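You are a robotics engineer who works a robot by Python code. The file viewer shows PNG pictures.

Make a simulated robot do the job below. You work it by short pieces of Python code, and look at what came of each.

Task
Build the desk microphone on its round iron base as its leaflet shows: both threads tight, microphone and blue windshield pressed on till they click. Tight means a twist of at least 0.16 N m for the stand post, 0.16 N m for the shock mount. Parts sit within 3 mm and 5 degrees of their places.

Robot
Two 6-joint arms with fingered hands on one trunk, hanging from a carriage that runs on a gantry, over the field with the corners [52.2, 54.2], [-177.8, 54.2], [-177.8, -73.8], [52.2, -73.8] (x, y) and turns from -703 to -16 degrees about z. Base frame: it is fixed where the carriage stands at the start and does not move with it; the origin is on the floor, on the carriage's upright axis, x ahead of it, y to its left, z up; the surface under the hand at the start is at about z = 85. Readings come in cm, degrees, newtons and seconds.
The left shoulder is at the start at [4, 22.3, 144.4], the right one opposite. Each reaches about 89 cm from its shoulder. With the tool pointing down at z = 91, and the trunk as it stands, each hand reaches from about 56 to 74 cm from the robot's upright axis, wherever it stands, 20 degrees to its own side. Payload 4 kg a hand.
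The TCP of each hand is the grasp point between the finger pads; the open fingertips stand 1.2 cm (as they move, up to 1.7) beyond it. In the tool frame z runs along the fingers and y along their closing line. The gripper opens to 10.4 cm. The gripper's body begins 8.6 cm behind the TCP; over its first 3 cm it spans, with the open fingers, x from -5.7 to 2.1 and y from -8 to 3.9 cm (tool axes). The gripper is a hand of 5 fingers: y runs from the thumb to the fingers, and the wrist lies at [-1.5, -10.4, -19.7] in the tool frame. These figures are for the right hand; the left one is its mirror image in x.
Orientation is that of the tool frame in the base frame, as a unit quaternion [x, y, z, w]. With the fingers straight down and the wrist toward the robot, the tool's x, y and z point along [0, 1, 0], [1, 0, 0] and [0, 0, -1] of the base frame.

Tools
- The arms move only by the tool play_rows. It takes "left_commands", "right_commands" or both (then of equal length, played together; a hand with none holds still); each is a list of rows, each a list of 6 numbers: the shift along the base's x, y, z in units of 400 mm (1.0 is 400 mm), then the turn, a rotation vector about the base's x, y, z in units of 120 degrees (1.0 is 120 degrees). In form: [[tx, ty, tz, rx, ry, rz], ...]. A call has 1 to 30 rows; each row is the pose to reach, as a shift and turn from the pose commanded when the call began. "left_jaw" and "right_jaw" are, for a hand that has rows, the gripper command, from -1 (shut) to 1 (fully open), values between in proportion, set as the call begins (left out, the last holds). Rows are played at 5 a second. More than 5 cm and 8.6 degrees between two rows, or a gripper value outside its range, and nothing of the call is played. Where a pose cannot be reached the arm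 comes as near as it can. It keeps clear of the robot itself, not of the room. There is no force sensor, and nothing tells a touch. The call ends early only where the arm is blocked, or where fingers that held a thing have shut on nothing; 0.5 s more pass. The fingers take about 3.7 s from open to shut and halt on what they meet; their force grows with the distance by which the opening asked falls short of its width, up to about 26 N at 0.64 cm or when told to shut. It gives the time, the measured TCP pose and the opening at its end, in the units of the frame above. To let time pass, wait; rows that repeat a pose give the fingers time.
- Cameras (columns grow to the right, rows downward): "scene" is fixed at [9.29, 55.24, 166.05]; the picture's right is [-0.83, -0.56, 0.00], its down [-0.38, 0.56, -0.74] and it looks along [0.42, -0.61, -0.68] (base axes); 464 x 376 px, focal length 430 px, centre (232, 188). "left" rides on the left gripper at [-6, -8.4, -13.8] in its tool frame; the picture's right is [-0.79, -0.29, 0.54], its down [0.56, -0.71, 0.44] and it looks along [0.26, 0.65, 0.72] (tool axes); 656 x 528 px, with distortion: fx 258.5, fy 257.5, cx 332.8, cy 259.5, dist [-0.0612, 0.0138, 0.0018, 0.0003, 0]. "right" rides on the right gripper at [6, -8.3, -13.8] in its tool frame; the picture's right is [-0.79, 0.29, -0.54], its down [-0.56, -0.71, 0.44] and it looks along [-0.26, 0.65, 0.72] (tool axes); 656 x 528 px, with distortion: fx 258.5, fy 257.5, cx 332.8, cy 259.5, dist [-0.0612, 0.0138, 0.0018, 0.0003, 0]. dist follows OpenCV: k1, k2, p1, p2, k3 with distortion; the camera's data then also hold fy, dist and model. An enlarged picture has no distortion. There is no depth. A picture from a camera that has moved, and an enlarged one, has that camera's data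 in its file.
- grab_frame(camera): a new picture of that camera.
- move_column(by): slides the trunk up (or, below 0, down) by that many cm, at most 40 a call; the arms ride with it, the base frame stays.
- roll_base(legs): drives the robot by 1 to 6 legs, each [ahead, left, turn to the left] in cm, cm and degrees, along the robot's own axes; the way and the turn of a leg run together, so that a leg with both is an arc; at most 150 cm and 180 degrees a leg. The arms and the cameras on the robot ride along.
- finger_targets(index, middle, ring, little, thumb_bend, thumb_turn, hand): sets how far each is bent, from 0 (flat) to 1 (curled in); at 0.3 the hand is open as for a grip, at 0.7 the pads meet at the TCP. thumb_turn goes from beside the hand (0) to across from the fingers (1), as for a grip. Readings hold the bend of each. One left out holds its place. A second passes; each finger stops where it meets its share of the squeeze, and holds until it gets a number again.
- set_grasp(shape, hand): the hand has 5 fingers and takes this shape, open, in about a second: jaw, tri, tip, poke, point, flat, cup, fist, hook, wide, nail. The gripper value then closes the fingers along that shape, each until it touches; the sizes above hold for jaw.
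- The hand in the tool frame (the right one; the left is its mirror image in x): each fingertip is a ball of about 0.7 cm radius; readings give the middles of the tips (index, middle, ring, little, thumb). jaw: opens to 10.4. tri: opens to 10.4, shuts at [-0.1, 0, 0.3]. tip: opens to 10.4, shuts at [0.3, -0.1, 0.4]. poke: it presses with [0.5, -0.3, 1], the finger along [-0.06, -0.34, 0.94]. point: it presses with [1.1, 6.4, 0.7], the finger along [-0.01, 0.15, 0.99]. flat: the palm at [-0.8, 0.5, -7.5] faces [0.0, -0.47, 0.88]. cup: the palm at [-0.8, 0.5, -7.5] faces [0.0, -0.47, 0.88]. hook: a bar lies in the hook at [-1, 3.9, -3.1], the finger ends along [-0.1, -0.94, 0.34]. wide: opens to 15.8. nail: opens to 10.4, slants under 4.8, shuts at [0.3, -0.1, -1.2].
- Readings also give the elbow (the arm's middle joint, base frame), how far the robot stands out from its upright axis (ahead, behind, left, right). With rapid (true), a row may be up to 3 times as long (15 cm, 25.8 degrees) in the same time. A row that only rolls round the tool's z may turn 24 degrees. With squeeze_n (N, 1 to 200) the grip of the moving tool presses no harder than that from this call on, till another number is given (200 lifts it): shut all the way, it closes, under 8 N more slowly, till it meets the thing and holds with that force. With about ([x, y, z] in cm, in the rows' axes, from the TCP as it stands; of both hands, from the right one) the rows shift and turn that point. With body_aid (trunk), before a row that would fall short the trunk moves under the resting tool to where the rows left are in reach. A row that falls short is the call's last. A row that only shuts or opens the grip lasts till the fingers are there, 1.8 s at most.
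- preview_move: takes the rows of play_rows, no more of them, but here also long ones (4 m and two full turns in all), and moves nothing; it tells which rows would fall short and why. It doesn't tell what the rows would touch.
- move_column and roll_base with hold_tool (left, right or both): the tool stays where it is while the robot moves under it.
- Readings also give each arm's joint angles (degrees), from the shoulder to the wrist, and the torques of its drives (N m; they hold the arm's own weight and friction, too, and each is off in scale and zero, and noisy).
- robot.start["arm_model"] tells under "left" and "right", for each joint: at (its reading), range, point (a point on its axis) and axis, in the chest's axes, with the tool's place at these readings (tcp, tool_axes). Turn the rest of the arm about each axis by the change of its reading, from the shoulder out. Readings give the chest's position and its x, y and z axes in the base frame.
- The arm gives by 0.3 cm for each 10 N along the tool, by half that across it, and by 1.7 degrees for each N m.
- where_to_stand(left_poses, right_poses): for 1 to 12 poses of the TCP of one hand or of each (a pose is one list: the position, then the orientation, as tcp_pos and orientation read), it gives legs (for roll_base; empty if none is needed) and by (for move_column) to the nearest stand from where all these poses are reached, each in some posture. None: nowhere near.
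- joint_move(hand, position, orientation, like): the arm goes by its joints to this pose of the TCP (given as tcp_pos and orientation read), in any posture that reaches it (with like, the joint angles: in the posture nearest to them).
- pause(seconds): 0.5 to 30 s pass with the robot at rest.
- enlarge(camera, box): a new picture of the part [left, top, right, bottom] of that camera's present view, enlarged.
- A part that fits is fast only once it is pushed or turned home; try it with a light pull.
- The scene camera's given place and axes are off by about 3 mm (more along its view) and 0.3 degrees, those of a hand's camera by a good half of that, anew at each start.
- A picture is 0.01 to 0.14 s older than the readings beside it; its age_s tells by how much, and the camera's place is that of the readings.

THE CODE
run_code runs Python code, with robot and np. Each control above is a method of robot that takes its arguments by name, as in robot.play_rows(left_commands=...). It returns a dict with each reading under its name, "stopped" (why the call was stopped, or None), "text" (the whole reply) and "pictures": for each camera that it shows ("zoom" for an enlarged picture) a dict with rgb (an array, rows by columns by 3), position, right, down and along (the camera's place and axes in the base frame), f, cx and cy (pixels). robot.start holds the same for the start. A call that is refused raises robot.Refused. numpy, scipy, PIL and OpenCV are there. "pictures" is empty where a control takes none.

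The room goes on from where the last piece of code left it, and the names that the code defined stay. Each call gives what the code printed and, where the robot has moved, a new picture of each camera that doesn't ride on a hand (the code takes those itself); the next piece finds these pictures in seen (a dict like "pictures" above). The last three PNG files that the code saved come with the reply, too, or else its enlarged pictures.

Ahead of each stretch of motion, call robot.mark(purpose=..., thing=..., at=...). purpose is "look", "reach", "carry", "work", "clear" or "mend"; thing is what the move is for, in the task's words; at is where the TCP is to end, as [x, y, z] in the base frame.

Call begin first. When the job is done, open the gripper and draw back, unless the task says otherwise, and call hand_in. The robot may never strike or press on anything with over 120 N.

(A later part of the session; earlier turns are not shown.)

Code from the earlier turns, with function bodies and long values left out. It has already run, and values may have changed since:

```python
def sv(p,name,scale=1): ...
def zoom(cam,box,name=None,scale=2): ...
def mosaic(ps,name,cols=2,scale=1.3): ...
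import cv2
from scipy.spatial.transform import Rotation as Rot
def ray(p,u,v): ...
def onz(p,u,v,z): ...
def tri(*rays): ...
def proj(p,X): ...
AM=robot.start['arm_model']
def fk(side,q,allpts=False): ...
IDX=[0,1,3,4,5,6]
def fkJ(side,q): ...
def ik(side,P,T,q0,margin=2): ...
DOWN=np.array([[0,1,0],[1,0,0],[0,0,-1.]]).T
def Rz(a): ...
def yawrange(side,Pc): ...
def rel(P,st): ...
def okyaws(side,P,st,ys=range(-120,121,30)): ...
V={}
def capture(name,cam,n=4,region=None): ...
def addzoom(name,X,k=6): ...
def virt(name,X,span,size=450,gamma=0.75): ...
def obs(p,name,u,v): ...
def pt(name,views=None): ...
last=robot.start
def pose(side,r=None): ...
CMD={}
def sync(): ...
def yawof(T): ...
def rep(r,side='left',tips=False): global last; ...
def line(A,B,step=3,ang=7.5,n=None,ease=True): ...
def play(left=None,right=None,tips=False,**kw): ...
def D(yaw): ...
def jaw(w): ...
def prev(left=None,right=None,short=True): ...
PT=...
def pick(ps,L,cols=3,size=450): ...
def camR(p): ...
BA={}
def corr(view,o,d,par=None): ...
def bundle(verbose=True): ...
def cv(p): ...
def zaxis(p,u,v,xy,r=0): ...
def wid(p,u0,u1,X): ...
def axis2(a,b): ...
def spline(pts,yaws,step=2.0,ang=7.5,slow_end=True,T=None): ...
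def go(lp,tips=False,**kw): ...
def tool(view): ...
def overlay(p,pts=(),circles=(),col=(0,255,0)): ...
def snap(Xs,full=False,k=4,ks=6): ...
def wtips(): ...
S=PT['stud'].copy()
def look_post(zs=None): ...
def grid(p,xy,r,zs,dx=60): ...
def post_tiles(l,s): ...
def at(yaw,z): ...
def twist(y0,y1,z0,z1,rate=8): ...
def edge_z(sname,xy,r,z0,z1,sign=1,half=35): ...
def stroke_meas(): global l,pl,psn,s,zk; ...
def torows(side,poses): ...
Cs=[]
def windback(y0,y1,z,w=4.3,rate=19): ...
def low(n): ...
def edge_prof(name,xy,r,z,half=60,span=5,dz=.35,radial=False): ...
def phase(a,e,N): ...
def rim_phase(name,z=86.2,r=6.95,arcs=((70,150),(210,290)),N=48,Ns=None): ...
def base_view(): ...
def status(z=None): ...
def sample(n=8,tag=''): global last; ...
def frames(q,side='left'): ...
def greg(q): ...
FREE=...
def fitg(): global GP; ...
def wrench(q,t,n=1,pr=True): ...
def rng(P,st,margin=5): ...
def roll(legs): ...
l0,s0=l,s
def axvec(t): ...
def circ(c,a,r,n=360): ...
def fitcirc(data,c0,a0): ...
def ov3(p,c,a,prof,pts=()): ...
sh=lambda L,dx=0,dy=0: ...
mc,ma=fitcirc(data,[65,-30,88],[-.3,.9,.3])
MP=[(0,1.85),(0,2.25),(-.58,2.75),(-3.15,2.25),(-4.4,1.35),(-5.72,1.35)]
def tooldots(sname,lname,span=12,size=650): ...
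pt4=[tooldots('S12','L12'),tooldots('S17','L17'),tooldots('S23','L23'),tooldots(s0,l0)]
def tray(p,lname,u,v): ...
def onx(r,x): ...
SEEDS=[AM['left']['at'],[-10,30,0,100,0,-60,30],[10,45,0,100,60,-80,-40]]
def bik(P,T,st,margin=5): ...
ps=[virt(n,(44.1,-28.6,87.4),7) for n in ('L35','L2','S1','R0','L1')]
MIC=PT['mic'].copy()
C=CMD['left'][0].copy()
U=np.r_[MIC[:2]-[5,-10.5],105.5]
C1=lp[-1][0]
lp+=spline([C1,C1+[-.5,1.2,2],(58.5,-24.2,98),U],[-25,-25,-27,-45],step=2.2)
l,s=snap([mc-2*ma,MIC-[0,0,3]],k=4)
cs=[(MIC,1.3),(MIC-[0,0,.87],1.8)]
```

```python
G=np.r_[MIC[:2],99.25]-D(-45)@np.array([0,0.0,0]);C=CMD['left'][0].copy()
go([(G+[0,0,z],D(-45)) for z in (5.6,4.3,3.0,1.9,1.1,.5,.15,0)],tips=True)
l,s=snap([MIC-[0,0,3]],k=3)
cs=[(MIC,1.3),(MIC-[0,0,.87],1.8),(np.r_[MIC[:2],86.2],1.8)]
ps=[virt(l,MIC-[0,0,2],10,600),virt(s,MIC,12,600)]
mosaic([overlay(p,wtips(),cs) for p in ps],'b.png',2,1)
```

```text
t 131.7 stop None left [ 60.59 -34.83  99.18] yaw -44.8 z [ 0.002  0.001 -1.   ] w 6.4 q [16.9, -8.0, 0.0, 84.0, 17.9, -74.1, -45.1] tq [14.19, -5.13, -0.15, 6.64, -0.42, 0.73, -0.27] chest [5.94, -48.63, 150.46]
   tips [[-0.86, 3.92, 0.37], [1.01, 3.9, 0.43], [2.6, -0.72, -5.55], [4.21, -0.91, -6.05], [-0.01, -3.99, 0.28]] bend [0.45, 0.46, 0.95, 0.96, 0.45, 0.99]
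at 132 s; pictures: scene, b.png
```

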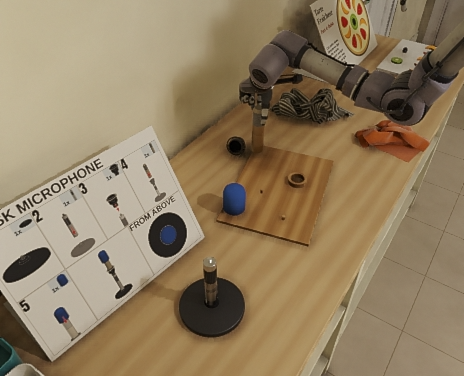

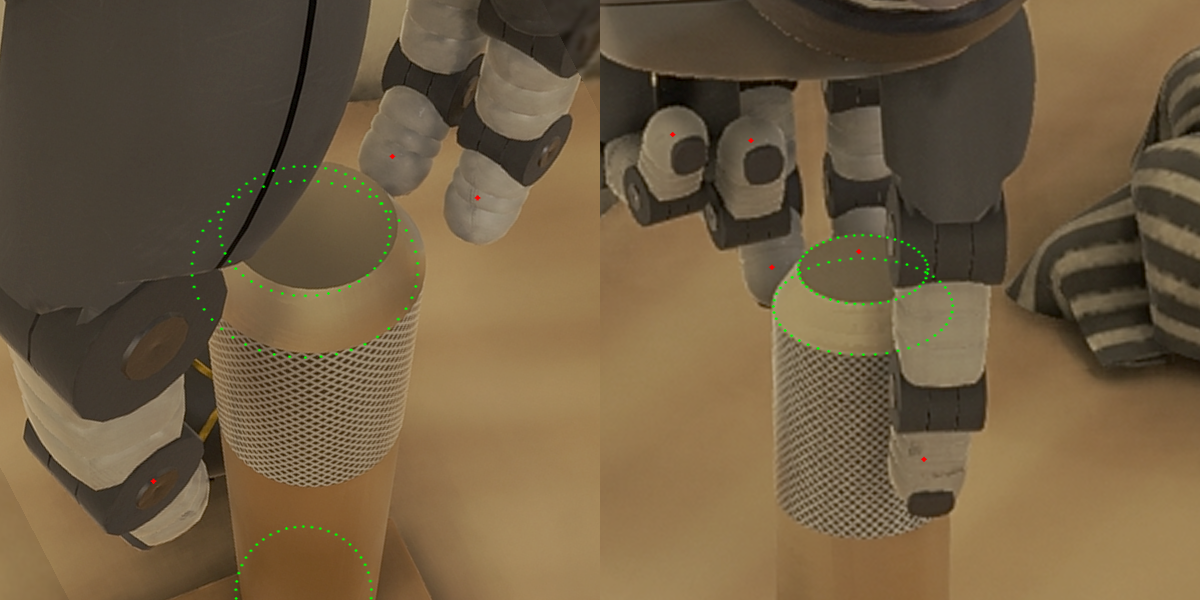

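```python
CAMT=np.array([-6.02,-8.33,-13.8]);CAMR=np.mean(Cs,0)
def hray(p,u,v):
    "ray of a left-camera pixel in the tool frame, free of the readings' noise"
    o,d=ray(p,u,v);dc=camR(V[p['view']]['p']).T@d;c=BA['left']
    return CAMT+CAMR@c[:3],CAMR@(cv2.Rodrigues(np.radians(c[3:]))[0]@dc)
def tz(r,z): o,d=r;return o+d*(z-o[2])/d[2]
print('mic top in tool',tz(hray(ps[0],311,224),-1.72))
play([CMD['left']],left_jaw=-1,squeeze_n=18,tips=True)
if 2.3<last['left_gripper_width']<3.8:
    RG=PT['ring'].copy();G=CMD['left'][0].copy();H=np.r_[RG[:2],99.25+1.3+1.6]
    robot.mark(purpose='mend',thing='microphone',at=[float(RG[0]),float(RG[1]),99.25])
    lp=[(G+[0,0,z],D(-45)) for z in (.4,1.2)]+spline([G+[0,0,1.2],G+[-2,.5,3.4],H+[2,-.5,.6],H],[-45,-45,-48,-48],step=2.0)
    go(lp,tips=True)
    l,s=snap([RG+[0,0,1.5],RG+[0,0,13]],k=4)
    Pt,Tt=pose('left');ps=[virt(l,RG+[0,0,1],7,gamma=.7),virt(s,RG+[0,0,1.5],7,gamma=.7),virt(l,Pt+[0,0,1.2],6),virt(s,Pt+[0,0,-5],20)]
    mosaic(ps,'b.png',2,1.5)
```

```text
mic top in tool [ 0.281  0.13  -1.72 ]
t 134.0 stop None left [ 60.56 -34.85  99.13] yaw -44.8 z [ 0.001 -0.002 -1.   ] w 2.72 q [16.8, -8.0, 0.0, 83.9, 18.0, -74.1, -45.1] tq [14.85, -3.76, -0.75, 6.92, -0.47, 0.55, -0.22] chest [5.94, -48.63, 150.46]
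   tips [[-0.77, 2.09, 0.36], [1.04, 1.94, 0.3], [2.71, -0.65, -6.19], [4.22, -0.95, -6.59], [0.01, -2.21, 0.29]] bend [0.6, 0.6, 0.99, 0.99, 0.58, 1.0]
t 137.2 stop None left [ 43.72 -28.75 102.17] yaw -47.7 z [-0.001  0.002 -1.   ] w 2.62 q [-10.2, 2.0, 0.0, 121.4, 28.1, -84.4, -42.9] tq [7.79, -1.3, -0.47, 7.23, -0.19, 0.87, -0.2] chest [5.93, -48.62, 150.46]
   tips [[-0.77, 2.09, 0.36], [1.04, 1.94, 0.3], [2.66, -0.53, -6.59], [4.34, -0.72, -7.14], [-0.12, -2.32, 0.38]] bend [0.6, 0.61, 1.0, 1.0, 0.58, 1.0]
at 137 s; pictures: scene, b.png
```

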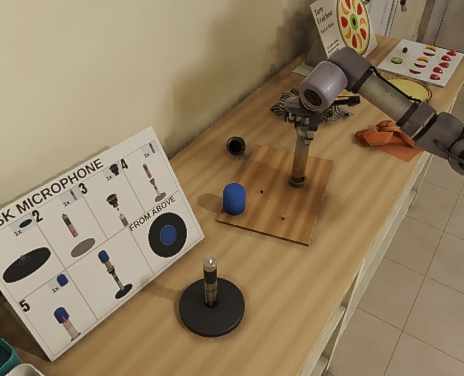

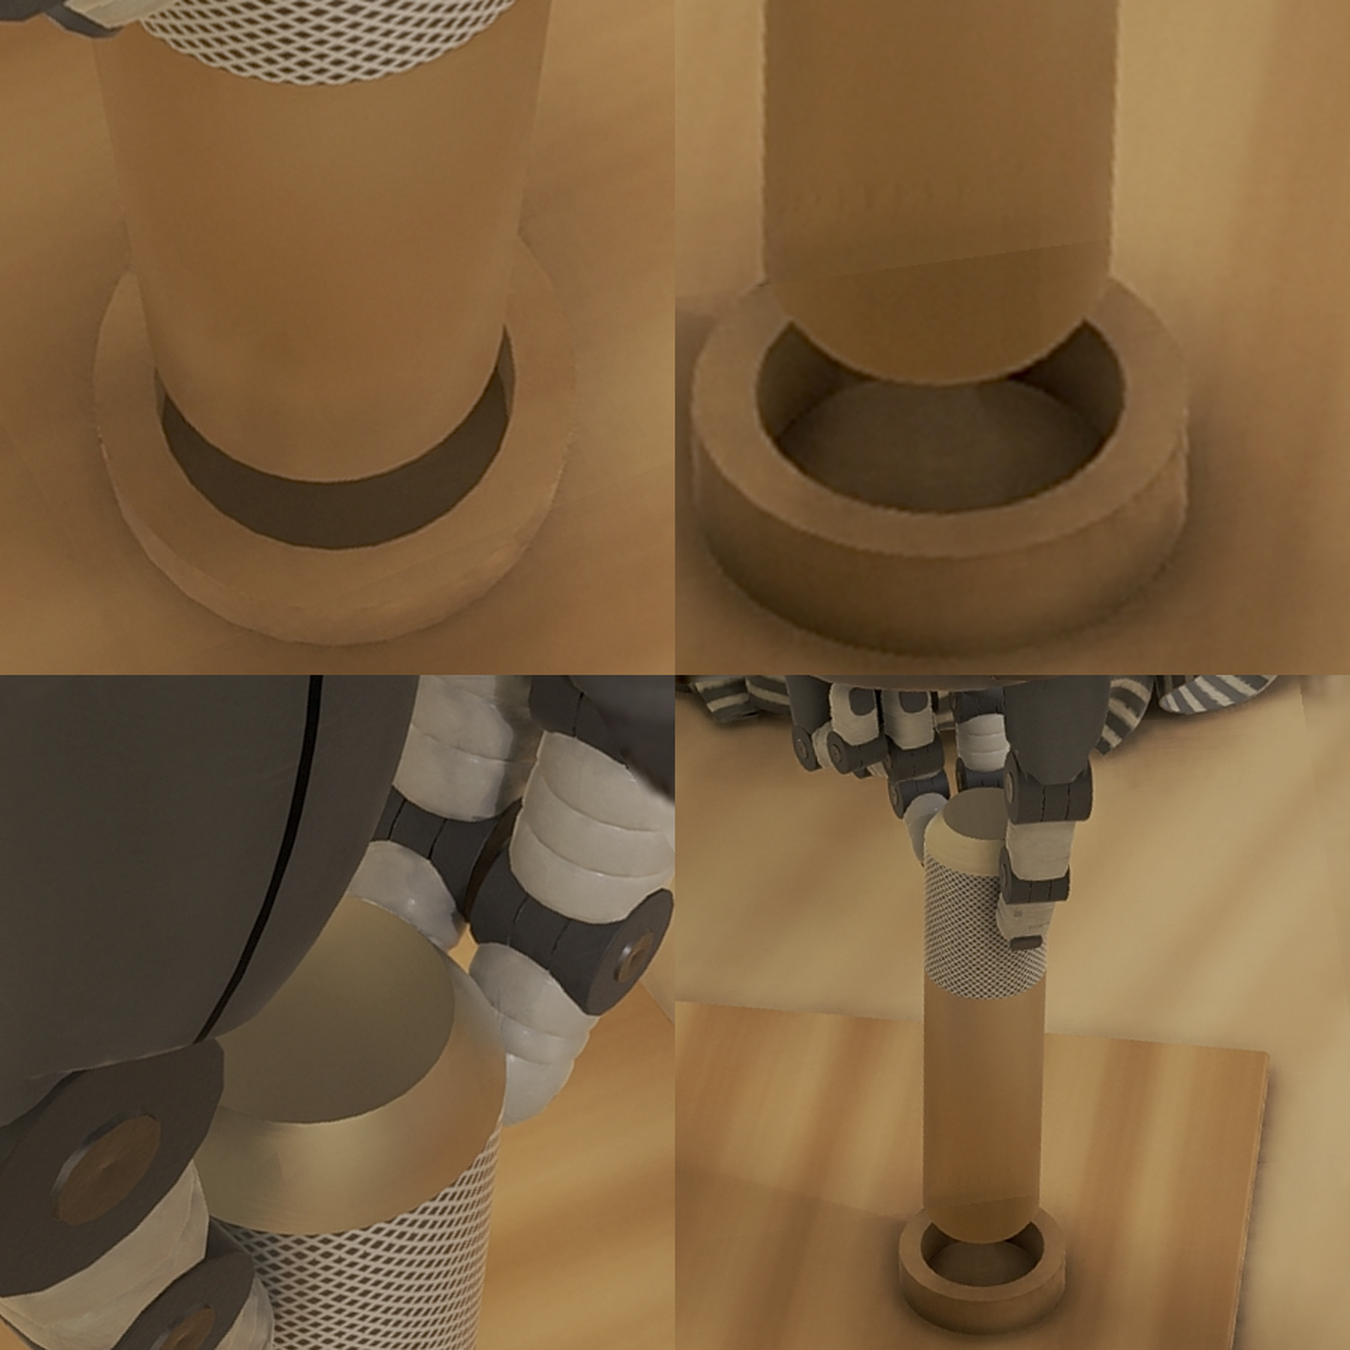

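```python
A=np.array([ps[0]['right'][:2],ps[1]['right'][:2]]);dxy=np.linalg.solve(A,[.067,.036]);print(dxy)
C=CMD['left'][0]+np.r_[dxy,0]
go([(C-[0,0,z],D(-48)) for z in (.4,1.0,1.6,2.1,2.5,2.8,2.95)]);wrench(last['left_joint angles'],last['left_joint torques'])
l,s=snap([RG+[0,0,7]],k=3)
cs=[(np.r_[RG[:2],100.94],1.3),(np.r_[RG[:2],100.07],1.8)]
o1=overlay(virt(s,RG+[0,0,7],17,600),(),cs)
zm=edge_z(s,RG,1.8,95,97.5,1)[0];print('mesh end',zm,edge_z(s,RG,1.8,95,97.5,-1))
mosaic([o1,overlay(virt(l,RG+[0,0,8],11,600),(),cs)],'b.png',2,1)
```

```text
[-0.012 -0.066]
t 138.8 stop None left [ 43.73 -28.96  99.13] yaw -47.7 z [-0.003  0.001 -1.   ] w 2.56 q [-10.8, 1.5, 0.0, 116.7, 28.0, -79.9, -45.6] tq [7.07, -2.01, -0.63, 7.97, -0.36, 0.59, -0.25] chest [5.93, -48.63, 150.47]
   F [-0.2  0.4  3.3] F tool [ 0.1 -0.4 -3.3] M [ 0.024  0.142 -0.06 ] sd Mz 0.093
mesh end 97.38555862695101 (np.float64(96.74961796845399), np.float32(0.25285995))
at 139 s; pictures: scene, b.png
```

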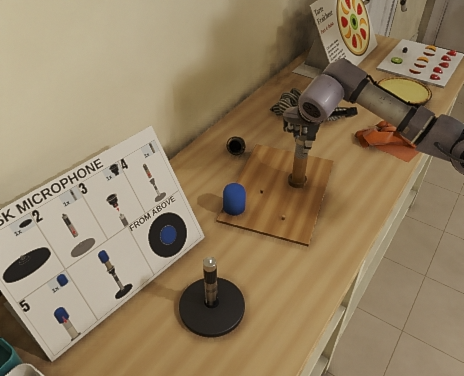

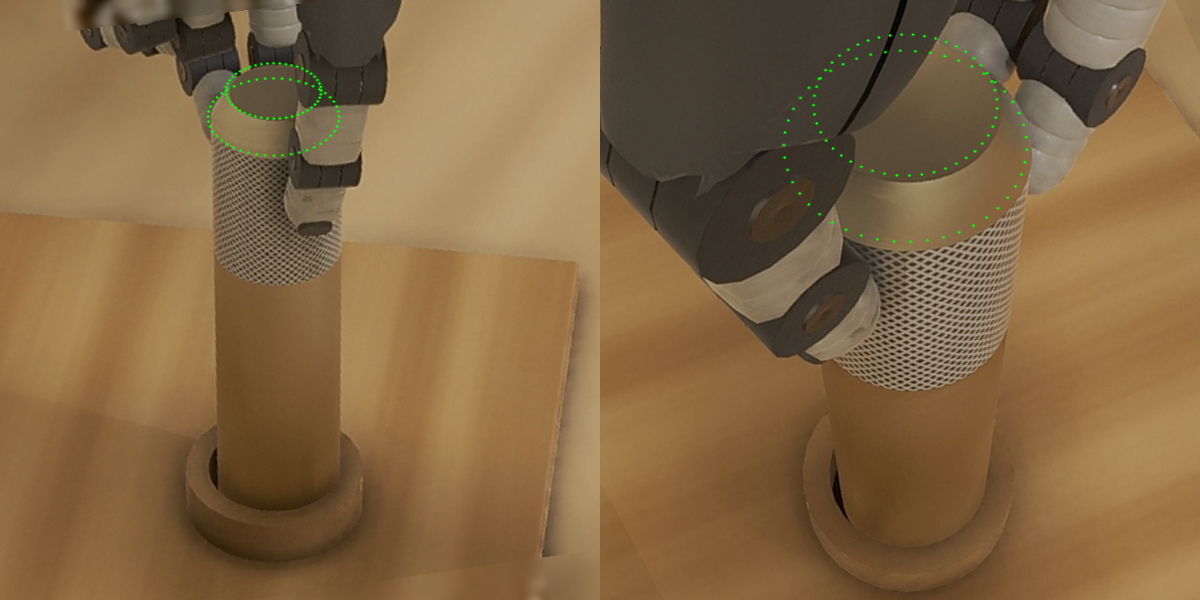

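```python
def path(poses,step=2.0,ang=7.5):
    from scipy.interpolate import PchipInterpolator as PC
    T0=poses[0][1];pts=np.array([p for p,T in poses],float);rv=np.array([np.degrees(Rot.from_matrix(T@T0.T).as_rotvec()) for p,T in poses])
    seg=np.maximum(np.linalg.norm(np.diff(pts,axis=0),axis=1)/step,np.linalg.norm(np.diff(rv,axis=0),axis=1)/ang)
    s=np.r_[0,np.cumsum(seg)];f=PC(s,np.c_[pts,rv]);ss=np.linspace(0,s[-1],600);F=f(ss)
    c=np.r_[0,np.cumsum(np.maximum(np.linalg.norm(np.diff(F[:,:3],axis=0),axis=1)/step,np.linalg.norm(np.diff(F[:,3:],axis=0),axis=1)/ang))]
    n=max(3,int(np.ceil(c[-1]+1.5)));w=np.ones(n);w[0]=.5;w[-1]=.3;w[-2]=.7
    G=f(np.interp(np.cumsum(w)/w.sum()*c[-1],c,ss))
    return [(g[:3],Rot.from_rotvec(np.radians(g[3:])).as_matrix()@T0) for g in G]
OBST={'mic':(RG[:2],1.8,101),'ws':(PT['ws'][:2],2.9,93.6),'post':(S[:2],1.3,102)}
def clear(lp,skip=(),st=None,q=None):
    ch=np.array(last['chest position'] if st is None else st[:3]);q=np.array(last['left_joint angles'] if q is None else q,float);best={k:(99,) for k in OBST if k not in skip};worst=0
    for i,(P,T) in enumerate(lp):
        q,e=ik('left',P-ch,T,q);worst=max(worst,e);_,_,J=fk('left',q,True);J=[j+ch for j in J]
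        B=[(J[3]+(J[5]-J[3])*k,6.5) for k in np.linspace(0,1,8)]+[(J[6],5)]+[(P+T@np.array(c),r) for c,r in (((1.5,-6,-14),4.5),((1.5,-1,-9),4.5),((-6,-9,-14.5),3.3),((1.5,4,-5),4),((0,-5,-4),2),((0,-4.5,.3),1),((0,4.5,.3),1.8))]
        for k in best:
            xy,r,zt=OBST[k]
            for c,rb in B:
                d=np.hypot(max(np.linalg.norm(c[:2]-xy)-r,0),max(c[2]-zt,0))-rb
                if d<best[k][0]: best[k]=(round(float(d),1),i,rb)
    print('clear',best,'ik err %.2f'%worst,'q end',np.round(q));return q
ah=np.r_[ma[:2],0];ah/=np.linalg.norm(ah);cc=np.cross(ah,[0,0,1.]);be=np.radians(38)
zt=-np.cos(be)*np.array([0,0,1.])-np.sin(be)*ah;TM=np.array([np.cross(cc,zt),cc,zt]).T
GM=mc+[0,0,.1]-2.1*ma-TM@[.08,0,.35];print(GM,TM)
C=CMD['left'][0]-[0,0,.1]
lp=path([(C,D(-48)),(C+[0,0,4.5],D(-48)),((52,-28,104),D(-30)),(GM-10*zt,TM),(GM-5*zt,TM)],step=2.4)
print(len(lp));clear(lp[5:]+[(GM,TM)]);prev(lp+[(GM,TM)])
```

```text
[ 66.091 -31.912  87.748] [[-0.218  0.961  0.17 ]
 [ 0.757  0.276 -0.592]
 [-0.616 -0.    -0.788]]
18
clear {'mic': (0.5, 13, 6.5), 'ws': (6.0, 13, 6.5), 'post': (27.0, 9, 6.5)} ik err 0.01 q end [ 22.  -0.   0.  47.  41. -27.  -1.]
every row is in reach
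at 139 s; pictures: scene
```

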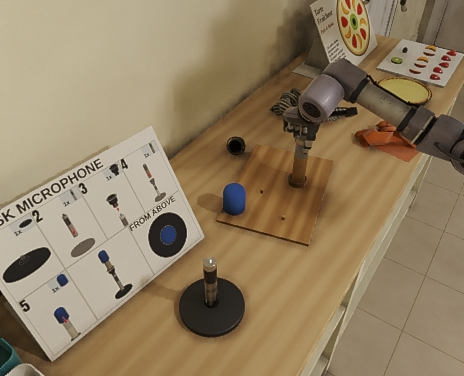

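```python
TM0=TM.copy()
for ro in (0,8,12,16):
    T=Rot.from_rotvec(ma*np.radians(ro)).as_matrix()@TM0;Gm=mc+[0,0,.15]-2.1*ma-T@[.08,0,.35]
    ch=np.array(last['chest position']);q,e=ik('left',Gm-ch,T,[22,0,0,47,41,-27,-1]);J=[j+ch for j in fk('left',q,True)[2]]
    print(ro,'elbow',J[3],'wrist',J[5],'tips z',[round((Gm+T@np.array(t))[2],2) for t in ((-.9,4.3,.4),(1,4.3,.4),(0,-4.4,.3),(5.8,4,-2.5))],end=' ');clear([(Gm,T)],q=q)
ch=np.array(last['chest position']);J=[j+ch for j in fk('left',last['left_joint angles'],True)[2]]
addzoom(s,(J[5]+J[4])/2,3);mosaic([overlay(virt(s,(J[5]*2+J[4])/3,40,800),[J[3],J[4],J[5],J[6]],[(J[5],5)])],'a.png',1,1)
```

```text
0 elbow [ 25.831 -26.543 119.807] wrist [ 52.367 -21.986 102.419] tips z [np.float64(88.04), np.float64(86.87), np.float64(87.56), np.float64(86.2)] clear {'mic': (0.5, 0, 6.5), 'ws': (6.0, 0, 6.5), 'post': (31.9, 0, 6.5)} ik err 0.01 q end [ 22.  -0.   0.  47.  41. -27.  -1.]
8 elbow [ 27.02  -26.913 120.458] wrist [ 53.824 -22.083 103.698] tips z [np.float64(87.47), np.float64(86.31), np.float64(88.13), np.float64(85.71)] clear {'mic': (1.9, 0, 6.5), 'ws': (7.0, 0, 6.5), 'post': (32.4, 0, 6.5)} ik err 0.01 q end [ 25.  -1.   0.  45.  33. -32.  12.]
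12 elbow [ 27.788 -26.993 120.911] wrist [ 54.614 -22.076 104.257] tips z [np.float64(87.18), np.float64(86.05), np.float64(88.41), np.float64(85.49)] clear {'mic': (2.6, 0, 6.5), 'ws': (7.5, 0, 6.5), 'post': (32.7, 0, 6.5)} ik err 0.00 q end [ 26.  -1.   0.  43.  30. -34.  17.]
16 elbow [ 28.656 -27.03  121.454] wrist [ 55.433 -22.046 104.775] tips z [np.float64(86.9), np.float64(85.79), np.float64(88.69), np.float64(85.29)] clear {'mic': (3.2, 0, 6.5), 'ws': (8.0, 0, 6.5), 'post': (33.0, 0, 6.5)} ik err 0.00 q end [ 28.  -1.   0.  41.  28. -36.  21.]
at 139 s; pictures: a.png
```

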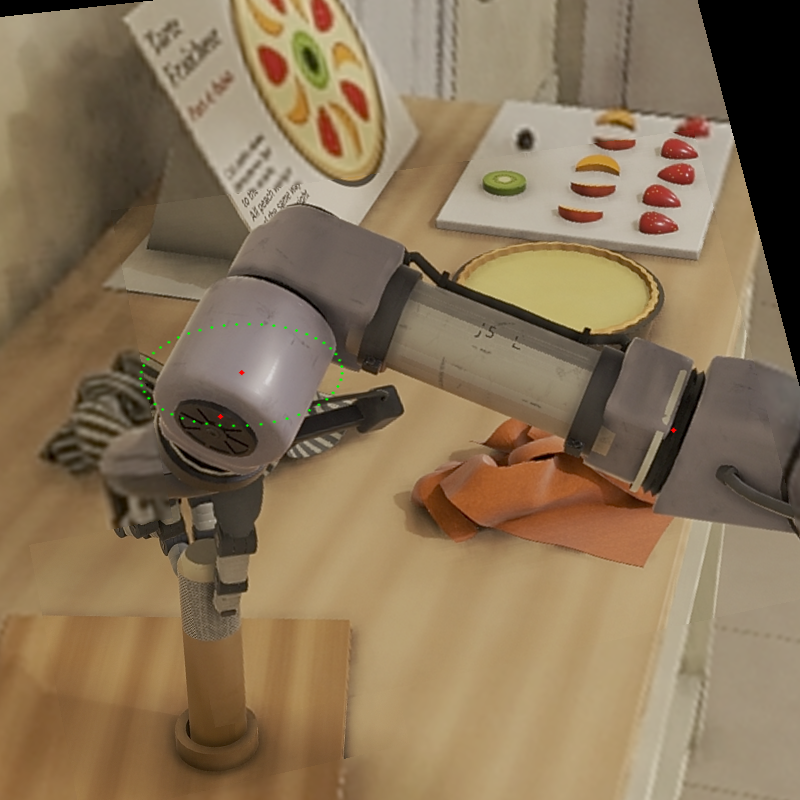

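```python
def balls(q,ch,P,T):
    F=frames(q);J4=F[3][1]*100+ch;J5=F[4][1]*100+ch;J3=F[2][1]*100+ch;a5=F[4][0];E=J5+7*a5
    B=[(J3,7,'elbow'),(J4,5.5,'roll')]+[(J4+(E-J4)*k,4,'fore') for k in np.linspace(.2,.8,6)]+[(E,5.5,'block'),(E+(J4-E)*.2,5,'block2'),(J5,5.5,'wrist')]
    return B+[(P+T@np.array(c),r,n) for c,r,n in (((1.5,-6,-14),4.5,'flange'),((1.5,-1,-9),4.5,'palm'),((-6.3,-9,-14.6),2.6,'cam'),((1.5,4,-5),4,'back'),((0,-5,-4),2,'thumb'),((0,-4.5,.3),1,'ttip'),((0,4.5,.3),1.8,'ftip'))]
def clear(lp,skip=(),st=None,q=None):
    ch=np.array(last['chest position'] if st is None else st[:3]);q=np.array(last['left_joint angles'] if q is None else q,float);best={k:(99,) for k in OBST if k not in skip};worst=0
    for i,(P,T) in enumerate(lp):
        q,e=ik('left',P-ch,T,q);worst=max(worst,e)
        for k in best:
            xy,r,zt=OBST[k]
            for c,rb,n in balls(q,ch,P,T):
                d=np.hypot(max(np.linalg.norm(c[:2]-xy)-r,0),max(c[2]-zt,0))-rb
                if d<best[k][0]: best[k]=(round(float(d),1),i,n)
    print('clear',best,'ik err %.2f'%worst,'q end',np.round(q));return q
p=virt(s,(J[5]*2+J[4])/3,40,800);qv=cv(p);im=p['rgb'].copy()
for c,r,n in balls(last['left_joint angles'],ch,*pose('left')):
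    u=proj(qv,c)[0];cv2.circle(im,(int(u[0]),int(u[1])),int(r*p['f']/np.linalg.norm(c-qv['position'])),(0,255,0),1)
mosaic([dict(rgb=im)],'a.png',1,1)
for bdeg in (30,38):
  be=np.radians(bdeg);zt=-np.cos(be)*np.array([0,0,1.])-np.sin(be)*ah;TM0=np.array([np.cross(cc,zt),cc,zt]).T
  for ro in (0,8,12,16):
    T=Rot.from_rotvec(ma*np.radians(ro)).as_matrix()@TM0;Gm=mc+[0,0,.15]-2.1*ma-T@[.08,0,.35]
    print(bdeg,ro,end=' ');q=clear([(Gm,T)],q=[22,0,0,47,41,-27,-1]);print('     block',balls(q,ch,Gm,T)[8][0])
```

```text
30 0 clear {'mic': (3.3, 0, 'block2'), 'ws': (9.7, 0, 'wrist'), 'post': (35.4, 0, 'wrist')} ik err 0.01 q end [ 22.  -4.   0.  49.  21. -27.  12.]
     block [ 53.65  -30.536 106.846]
30 8 clear {'mic': (4.8, 0, 'block2'), 'ws': (10.7, 0, 'flange'), 'post': (36.0, 0, 'wrist')} ik err 0.00 q end [ 25.  -4.   0.  45.  16. -33.  21.]
     block [ 55.232 -30.727 107.608]
30 12 clear {'mic': (5.7, 0, 'block2'), 'ws': (11.0, 0, 'flange'), 'post': (36.3, 0, 'wrist')} ik err 0.01 q end [ 27.  -4.   0.  43.  15. -36.  24.]
     block [ 56.124 -30.722 108.009]
30 16 clear {'mic': (6.7, 0, 'block2'), 'ws': (11.3, 0, 'flange'), 'post': (36.6, 0, 'wrist')} ik err 0.00 q end [ 29.  -3.   0.  40.  14. -38.  27.]
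     block [ 57.089 -30.657 108.395]
38 0 clear {'mic': (3.4, 0, 'block2'), 'ws': (7.0, 0, 'wrist'), 'post': (33.1, 0, 'wrist')} ik err 0.01 q end [ 22.  -0.   0.  47.  41. -27.  -1.]
     block [ 53.941 -27.244 106.765]
38 8 clear {'mic': (4.4, 0, 'block2'), 'ws': (8.0, 0, 'wrist'), 'post': (33.7, 0, 'wrist')} ik err 0.01 q end [ 25.  -1.   0.  45.  33. -32.  12.]
     block [ 55.084 -27.938 107.32 ]
38 12 clear {'mic': (5.1, 0, 'block2'), 'ws': (8.5, 0, 'wrist'), 'post': (34.0, 0, 'wrist')} ik err 0.00 q end [ 26.  -1.   0.  43.  30. -34.  17.]
     block [ 55.78  -28.104 107.619]
38 16 clear {'mic': (5.9, 0, 'block2'), 'ws': (9.0, 0, 'wrist'), 'post': (34.3, 0, 'wrist')} ik err 0.00 q end [ 28.  -1.   0.  41.  28. -36.  21.]
     block [ 56.538 -28.195 107.931]
at 139 s; pictures: a.png
```

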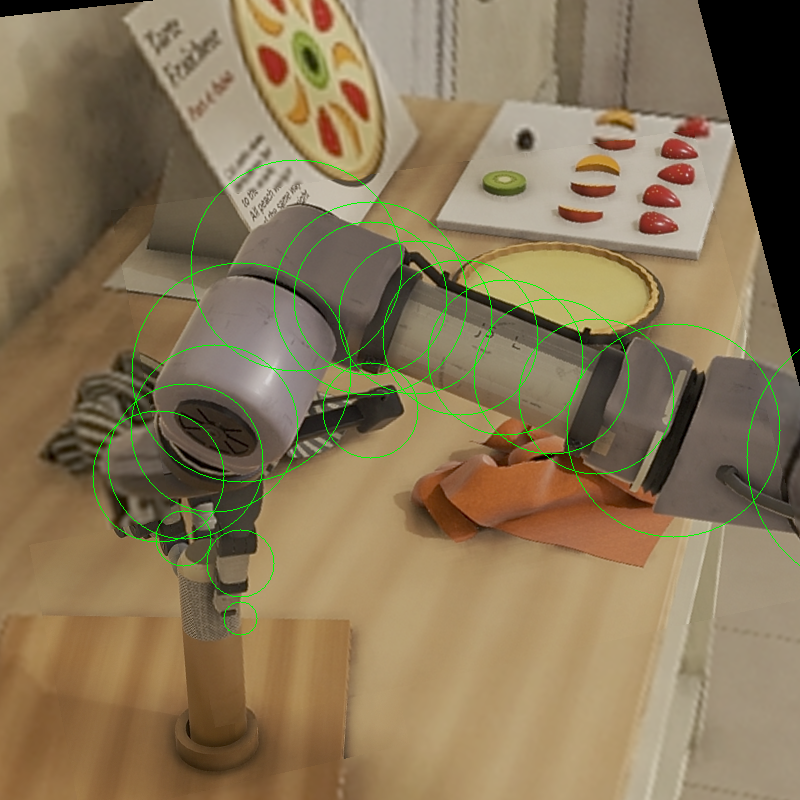

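```python
TM=Rot.from_rotvec(ma*np.radians(4)).as_matrix()@TM0;zt=TM[:,2];GM=mc+[0,0,.15]-2.1*ma-TM@[.08,0,.35]
C=CMD['left'][0]-[0,0,.1]
play([(C,D(-48))]);play([CMD['left']],left_jaw=jaw(5.6))
robot.mark(purpose='mend',thing='shock mount',at=GM.tolist())
lp=path([(C,D(-48)),(C+[0,0,4.8],D(-48)),((52,-28.5,104.5),D(-30)),(GM-10*zt,TM),(GM-4.5*zt,TM)],step=2.2)
clear(lp[4:]);go(lp,left_jaw=jaw(7.8),tips=True);FREE.append((last['left_joint angles'],last['left_joint torques'],1))
l,s=snap([mc-2*ma,RG+[0,0,8]],k=4);capture('R2','right',4,[-9,-9,-8,-8]);addzoom('R2',mc-2*ma)
sv(V[l]['p'],'a.png',1.3)
ps=[virt(l,mc-2*ma,10,650,gamma=.6),virt(s,mc-2*ma,14,650,gamma=.6),virt('R2',mc-2*ma,16,650,gamma=.6),virt(s,RG+[0,0,8],20,650)]
mosaic([ov3(p,mc,ma,MP,wtips()) for p in ps],'b.png',2,1)
```

```text
t 139.3 stop None left [ 43.83 -28.82  99.19] yaw -47.7 z [ 0.  0. -1.] w 2.56 q [-10.6, 1.6, 0.0, 116.5, 28.1, -79.8, -45.7] tq [6.64, -1.55, -0.88, 6.38, -0.51, 0.47, -0.37] chest [5.95, -48.62, 150.47]
t 140.9 stop None left [ 43.86 -28.87  99.11] yaw -47.7 z [-0.001  0.002 -1.   ] w 5.6 q [-10.7, 1.6, 0.0, 116.4, 28.1, -79.7, -45.7] tq [6.72, -2.41, -0.36, 7.21, -0.42, 0.62, -0.28] chest [5.94, -48.63, 150.46]
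clear {'mic': (2.4, 0, 'ttip'), 'ws': (7.9, 13, 'flange'), 'post': (28.6, 11, 'wrist')} ik err 0.01 q end [ 18.   2.   0.  61.  32. -38.  13.]
t 145.2 stop None left [ 65.38 -29.33  91.1 ] yaw 18.8 z [ 0.134 -0.599 -0.79 ] w 7.95 q [17.9, 1.7, 0.0, 61.0, 31.9, -37.7, 13.5] tq [15.14, -2.42, -0.79, 6.57, -0.63, 0.89, -0.23] chest [5.94, -48.63, 150.46]
   tips [[-1.05, 4.55, 0.41], [1.02, 4.61, 0.44], [2.59, -0.66, -5.51], [4.2, -0.98, -6.21], [0.01, -4.75, 0.24]] bend [0.4, 0.4, 0.95, 0.96, 0.39, 0.99]
at 145 s; pictures: scene, a.png, b.png
```

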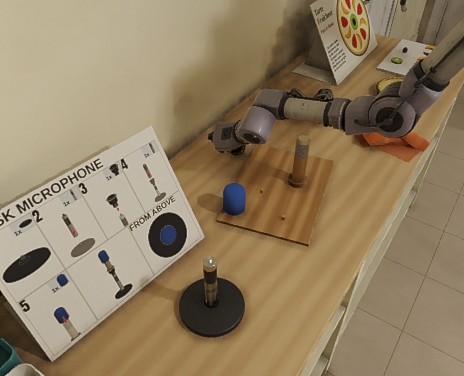

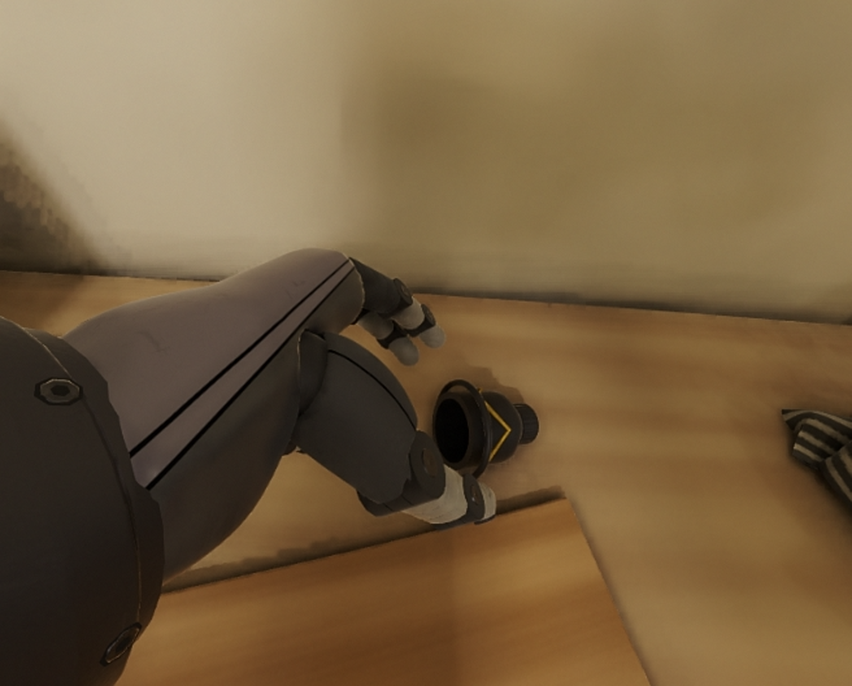

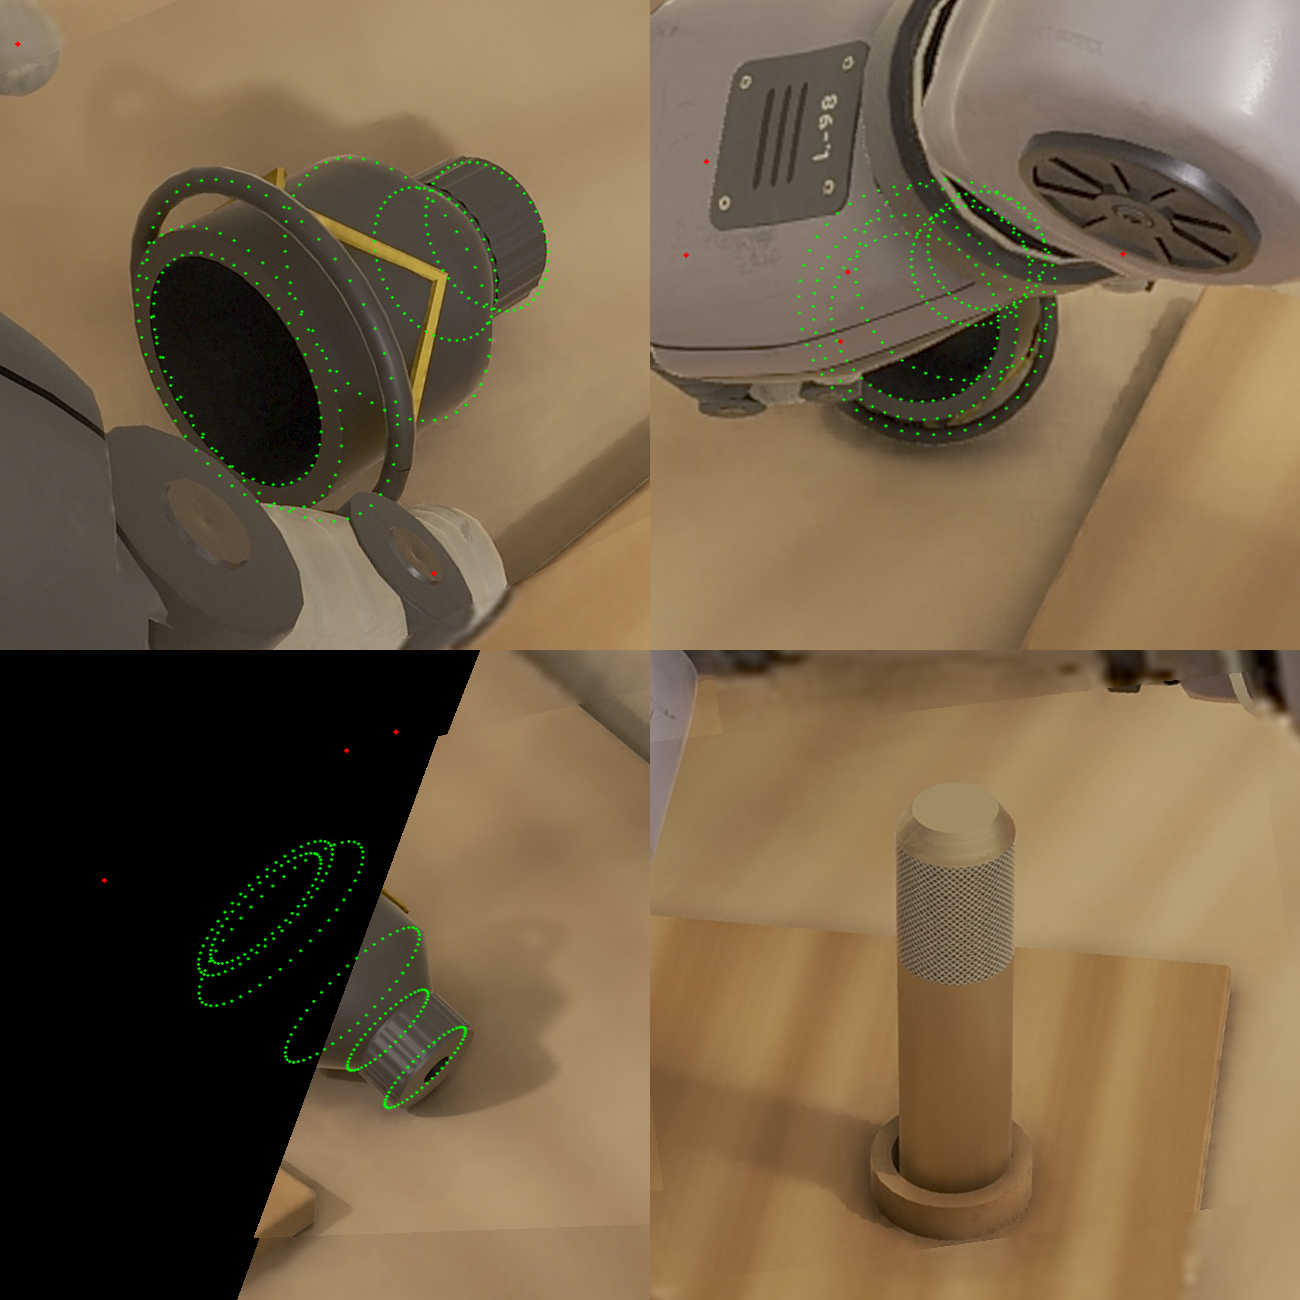

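```python
print(pose('left')[0]-CMD['left'][0],np.degrees(Rot.from_matrix(pose('left')[1]@CMD['left'][1].T).as_rotvec()))
CMD['left']=(CMD['left'][0]+[-.1,-.12,-.1],CMD['left'][1])
go([(GM-k*zt,TM) for k in (3.9,3.1,2.3,1.6,1.0,.55,.2,0)],tips=True);wrench(last['left_joint angles'],last['left_joint torques'])
l,s=snap([mc-2*ma],k=3);capture('R3','right',4,[-9,-9,-8,-8]);addzoom('R3',mc-2*ma)
ps=[virt(l,mc-2*ma,11,650,gamma=.6),virt(s,mc-2*ma,14,650,gamma=.6)]
mosaic([ov3(p,mc,ma,MP,wtips()) for p in ps],'b.png',2,1)
```

```text
[-0.118 -0.132 -0.238] [0.242 0.096 0.002]
t 147.3 stop None left [ 66.18 -31.91  87.8 ] yaw 18.8 z [ 0.134 -0.599 -0.79 ] w 7.95 q [23.4, -0.8, 0.0, 46.6, 35.6, -29.5, 6.7] tq [15.74, -2.52, -0.57, 6.45, -0.55, 0.64, -0.23] chest [5.94, -48.63, 150.46]
   tips [[-1.05, 4.55, 0.41], [1.02, 4.61, 0.44], [2.59, -0.66, -5.51], [4.2, -0.98, -6.21], [0.01, -4.75, 0.24]] bend [0.4, 0.4, 0.95, 0.96, 0.39, 0.99]
   F [-4.1 -0.4  2.8] F tool [-0.9 -4.2 -2.5] M [-0.011 -0.206  0.513] sd Mz 0.164
at 147 s; pictures: scene, b.png
```

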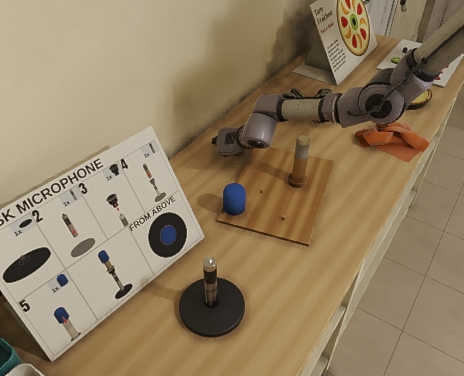

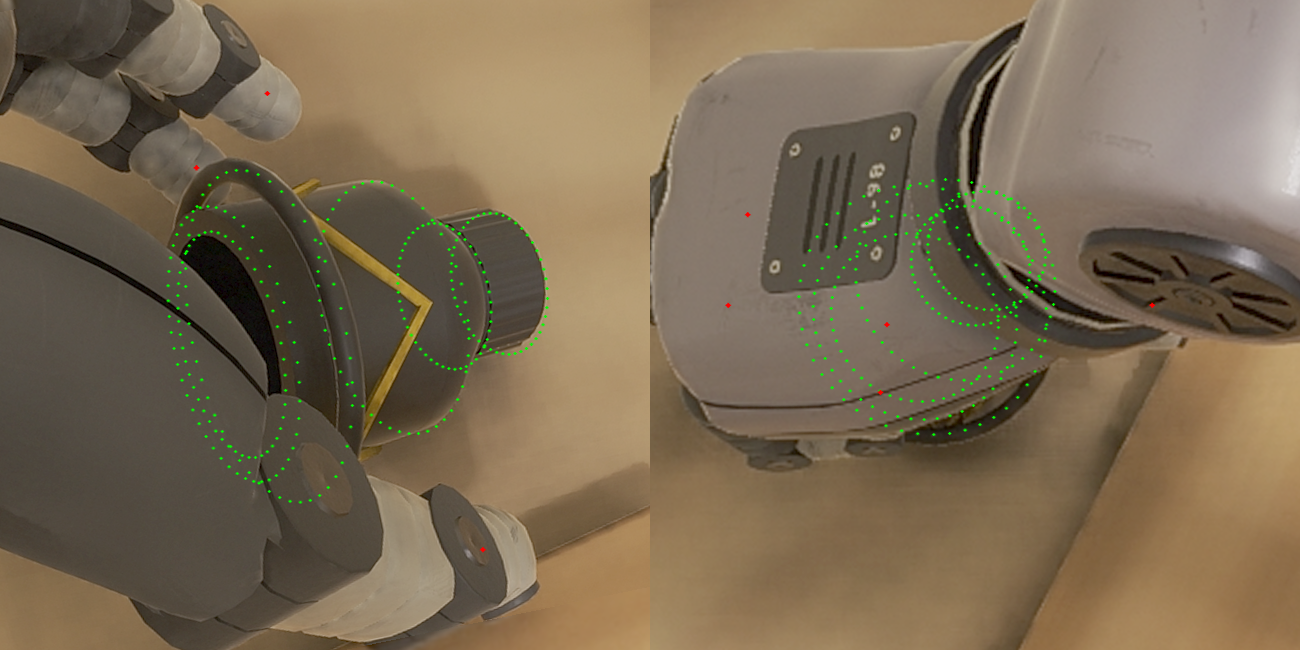

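```python
play([CMD['left']]*2,left_jaw=-1,squeeze_n=12,tips=True)
l,s=snap([mc-2*ma],k=3)
ps=[virt(l,mc-2*ma,9,900,gamma=.6)]
mosaic([ov3(p,mc,ma,MP,wtips()) for p in ps],'b.png',1,1)
```

```text
t 150.5 stop None left [ 66.02 -31.9   87.81] yaw 18.8 z [ 0.134 -0.599 -0.79 ] w 3.79 q [23.1, -0.8, 0.0, 47.2, 35.3, -29.7, 7.1] tq [15.12, -2.97, -0.72, 6.04, -0.67, 0.45, -0.32] chest [5.94, -48.62, 150.46]
   tips [[-0.79, 2.36, 0.39], [0.98, 2.5, 0.35], [2.71, -0.49, -6.48], [4.33, -0.85, -6.93], [-0.05, -2.87, 0.39]] bend [0.58, 0.56, 1.0, 1.0, 0.55, 1.0]
at 151 s; pictures: scene, b.png
```

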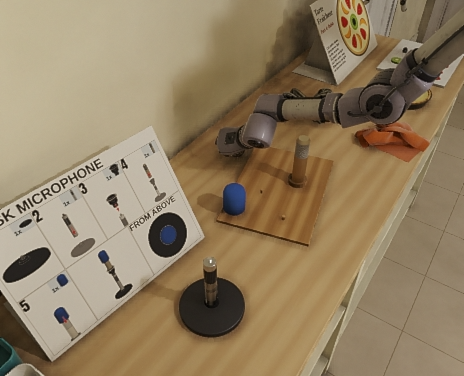

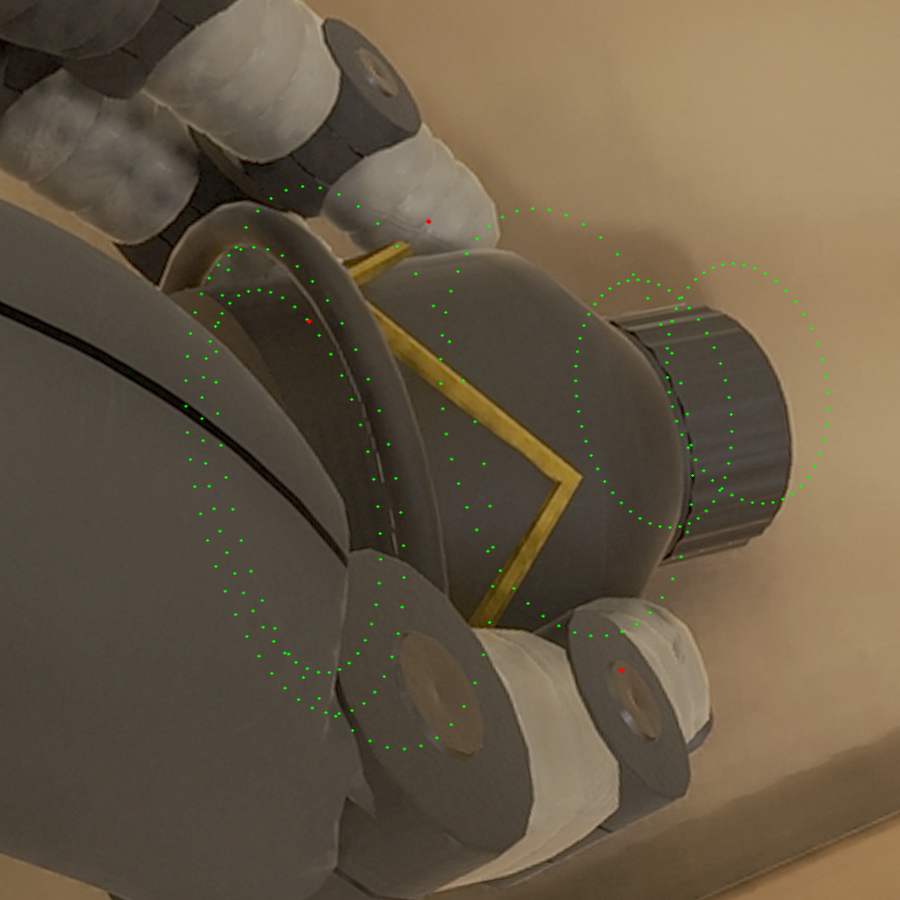

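```python
data=[(ps[0],-5.72,1.35,[(730,318),(760,350),(782,400),(791,450),(783,500),(760,535)]),
(ps[0],-.58,2.75,[(180,280),(205,237),(245,223),(290,243),(330,290),(370,375),(400,470),(420,560)]),(ps[0],-3.15,2.25,[(500,251)])]
c2,a2=fitcirc(data,mc,ma);Pt,Tt=pose('left');cT=Tt.T@(c2-Pt);aT=Tt.T@a2;print('in tool',cT,aT)
for t in last['left_fingertips']:
    d=np.array(t)-cT;print(' h %.2f r %.2f'%(d@aT,np.linalg.norm(d-(d@aT)*aT)))
mosaic([ov3(ps[0],c2,a2,MP,wtips())],'b.png',1,1)
def upright(aT):
    v=DOWN@aT;ax=np.cross(v,[0,0,1.]);return Rot.from_rotvec(ax/np.linalg.norm(ax)*np.arccos(v[2])).as_matrix()@DOWN
TU=upright(aT)
for st in ((-3,-39,155,0),(-3,-34,155,0),(0,-39,155,0)):
    q=[-10,30,0,100,0,-60,30];o=[]
    q,e=ik('left',rel((40.6,16.1,104.5),st),TU,q,5);q0=q.copy()
    for sg in (1,-1):
        q=q0.copy()
        for y in range(0,sg*170,sg*15):
            q,e=ik('left',rel((40.6,16.1,104.5),st),Rz(y)@TU,q,5)
            if e>.1:break
            o.append((y,np.round(q[IDX]).astype(int).tolist()))
    print(st,sorted(o))
```

```text
centre [ 65.058 -29.515  88.375] axis [-0.238  0.905  0.354] rms px 1.50
in tool [ 1.692 -0.238 -2.003] [ 0.522  0.021 -0.853]
 h -3.28 r 2.81
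 h -2.32 r 2.86
 h 4.34 r 1.51
 h 5.57 r 0.80
 h -3.00 r 2.58
(-3, -39, 155, 0) [(-105, [24, 46, 43, 88, -93, -152]), (-90, [8, 51, 61, 100, -75, -135]), (-75, [-4, 54, 75, 104, -55, -119]), (-60, [-13, 56, 86, 95, -37, -98]), (-45, [-17, 51, 93, 65, -27, -64]), (-30, [-17, 44, 94, 32, -29, -31]), (-15, [-14, 37, 93, 9, -35, -8]), (0, [-10, 31, 91, -6, -45, 8]), (0, [-10, 31, 91, -6, -45, 8]), (15, [-4, 26, 88, -16, -55, 19]), (30, [2, 22, 82, -24, -65, 29]), (45, [9, 19, 75, -29, -74, 39]), (60, [16, 17, 65, -32, -82, 49]), (75, [24, 17, 54, -32, -89, 59]), (90, [33, 17, 40, -30, -94, 71]), (105, [50, 17, 9, -28, -89, 86])]
(-3, -34, 155, 0) [(-120, [25, 42, 48, 82, -101, -156]), (-105, [11, 47, 64, 94, -85, -140]), (-90, [0, 51, 76, 100, -67, -126]), (-75, [-10, 53, 86, 97, -49, -110]), (-60, [-16, 52, 95, 80, -35, -85]), (-45, [-18, 45, 99, 50, -30, -53]), (-30, [-17, 37, 100, 23, -34, -27]), (-15, [-14, 30, 99, 3, -41, -8]), (0, [-10, 24, 96, -12, -49, 6]), (0, [-10, 24, 96, -12, -49, 6]), (15, [-4, 19, 92, -23, -59, 18]), (30, [1, 15, 86, -30, -68, 28]), (45, [8, 13, 78, -35, -77, 39]), (60, [15, 12, 70, -37, -86, 49]), (75, [22, 12, 59, -36, -94, 60]), (90, [30, 12, 47, -32, -100, 72]), (105, [39, 13, 32, -27, -102, 84])]
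(0, -39, 155, 0) [(-105, [13, 50, 54, 97, -89, -148]), (-90, [-1, 55, 68, 107, -70, -135]), (-75, [-12, 59, 79, 111, -50, -121]), (-60, [-21, 61, 89, 103, -30, -101]), (-45, [-26, 56, 97, 65, -21, -59]), (-30, [-25, 47, 97, 28, -24, -22]), (-15, [-21, 40, 97, 6, -33, 0]), (0, [-16, 34, 96, -7, -44, 13]), (0, [-16, 34, 96, -7, -44, 13]), (15, [-10, 28, 93, -16, -56, 22]), (30, [-4, 23, 88, -23, -66, 31]), (45, [3, 20, 81, -28, -76, 40]), (60, [10, 19, 73, -30, -85, 49]), (75, [17, 18, 63, -30, -92, 59]), (90, [25, 18, 52, -27, -98, 69]), (105, [34, 19, 37, -23, -101, 81])]
at 151 s; pictures: b.png
```

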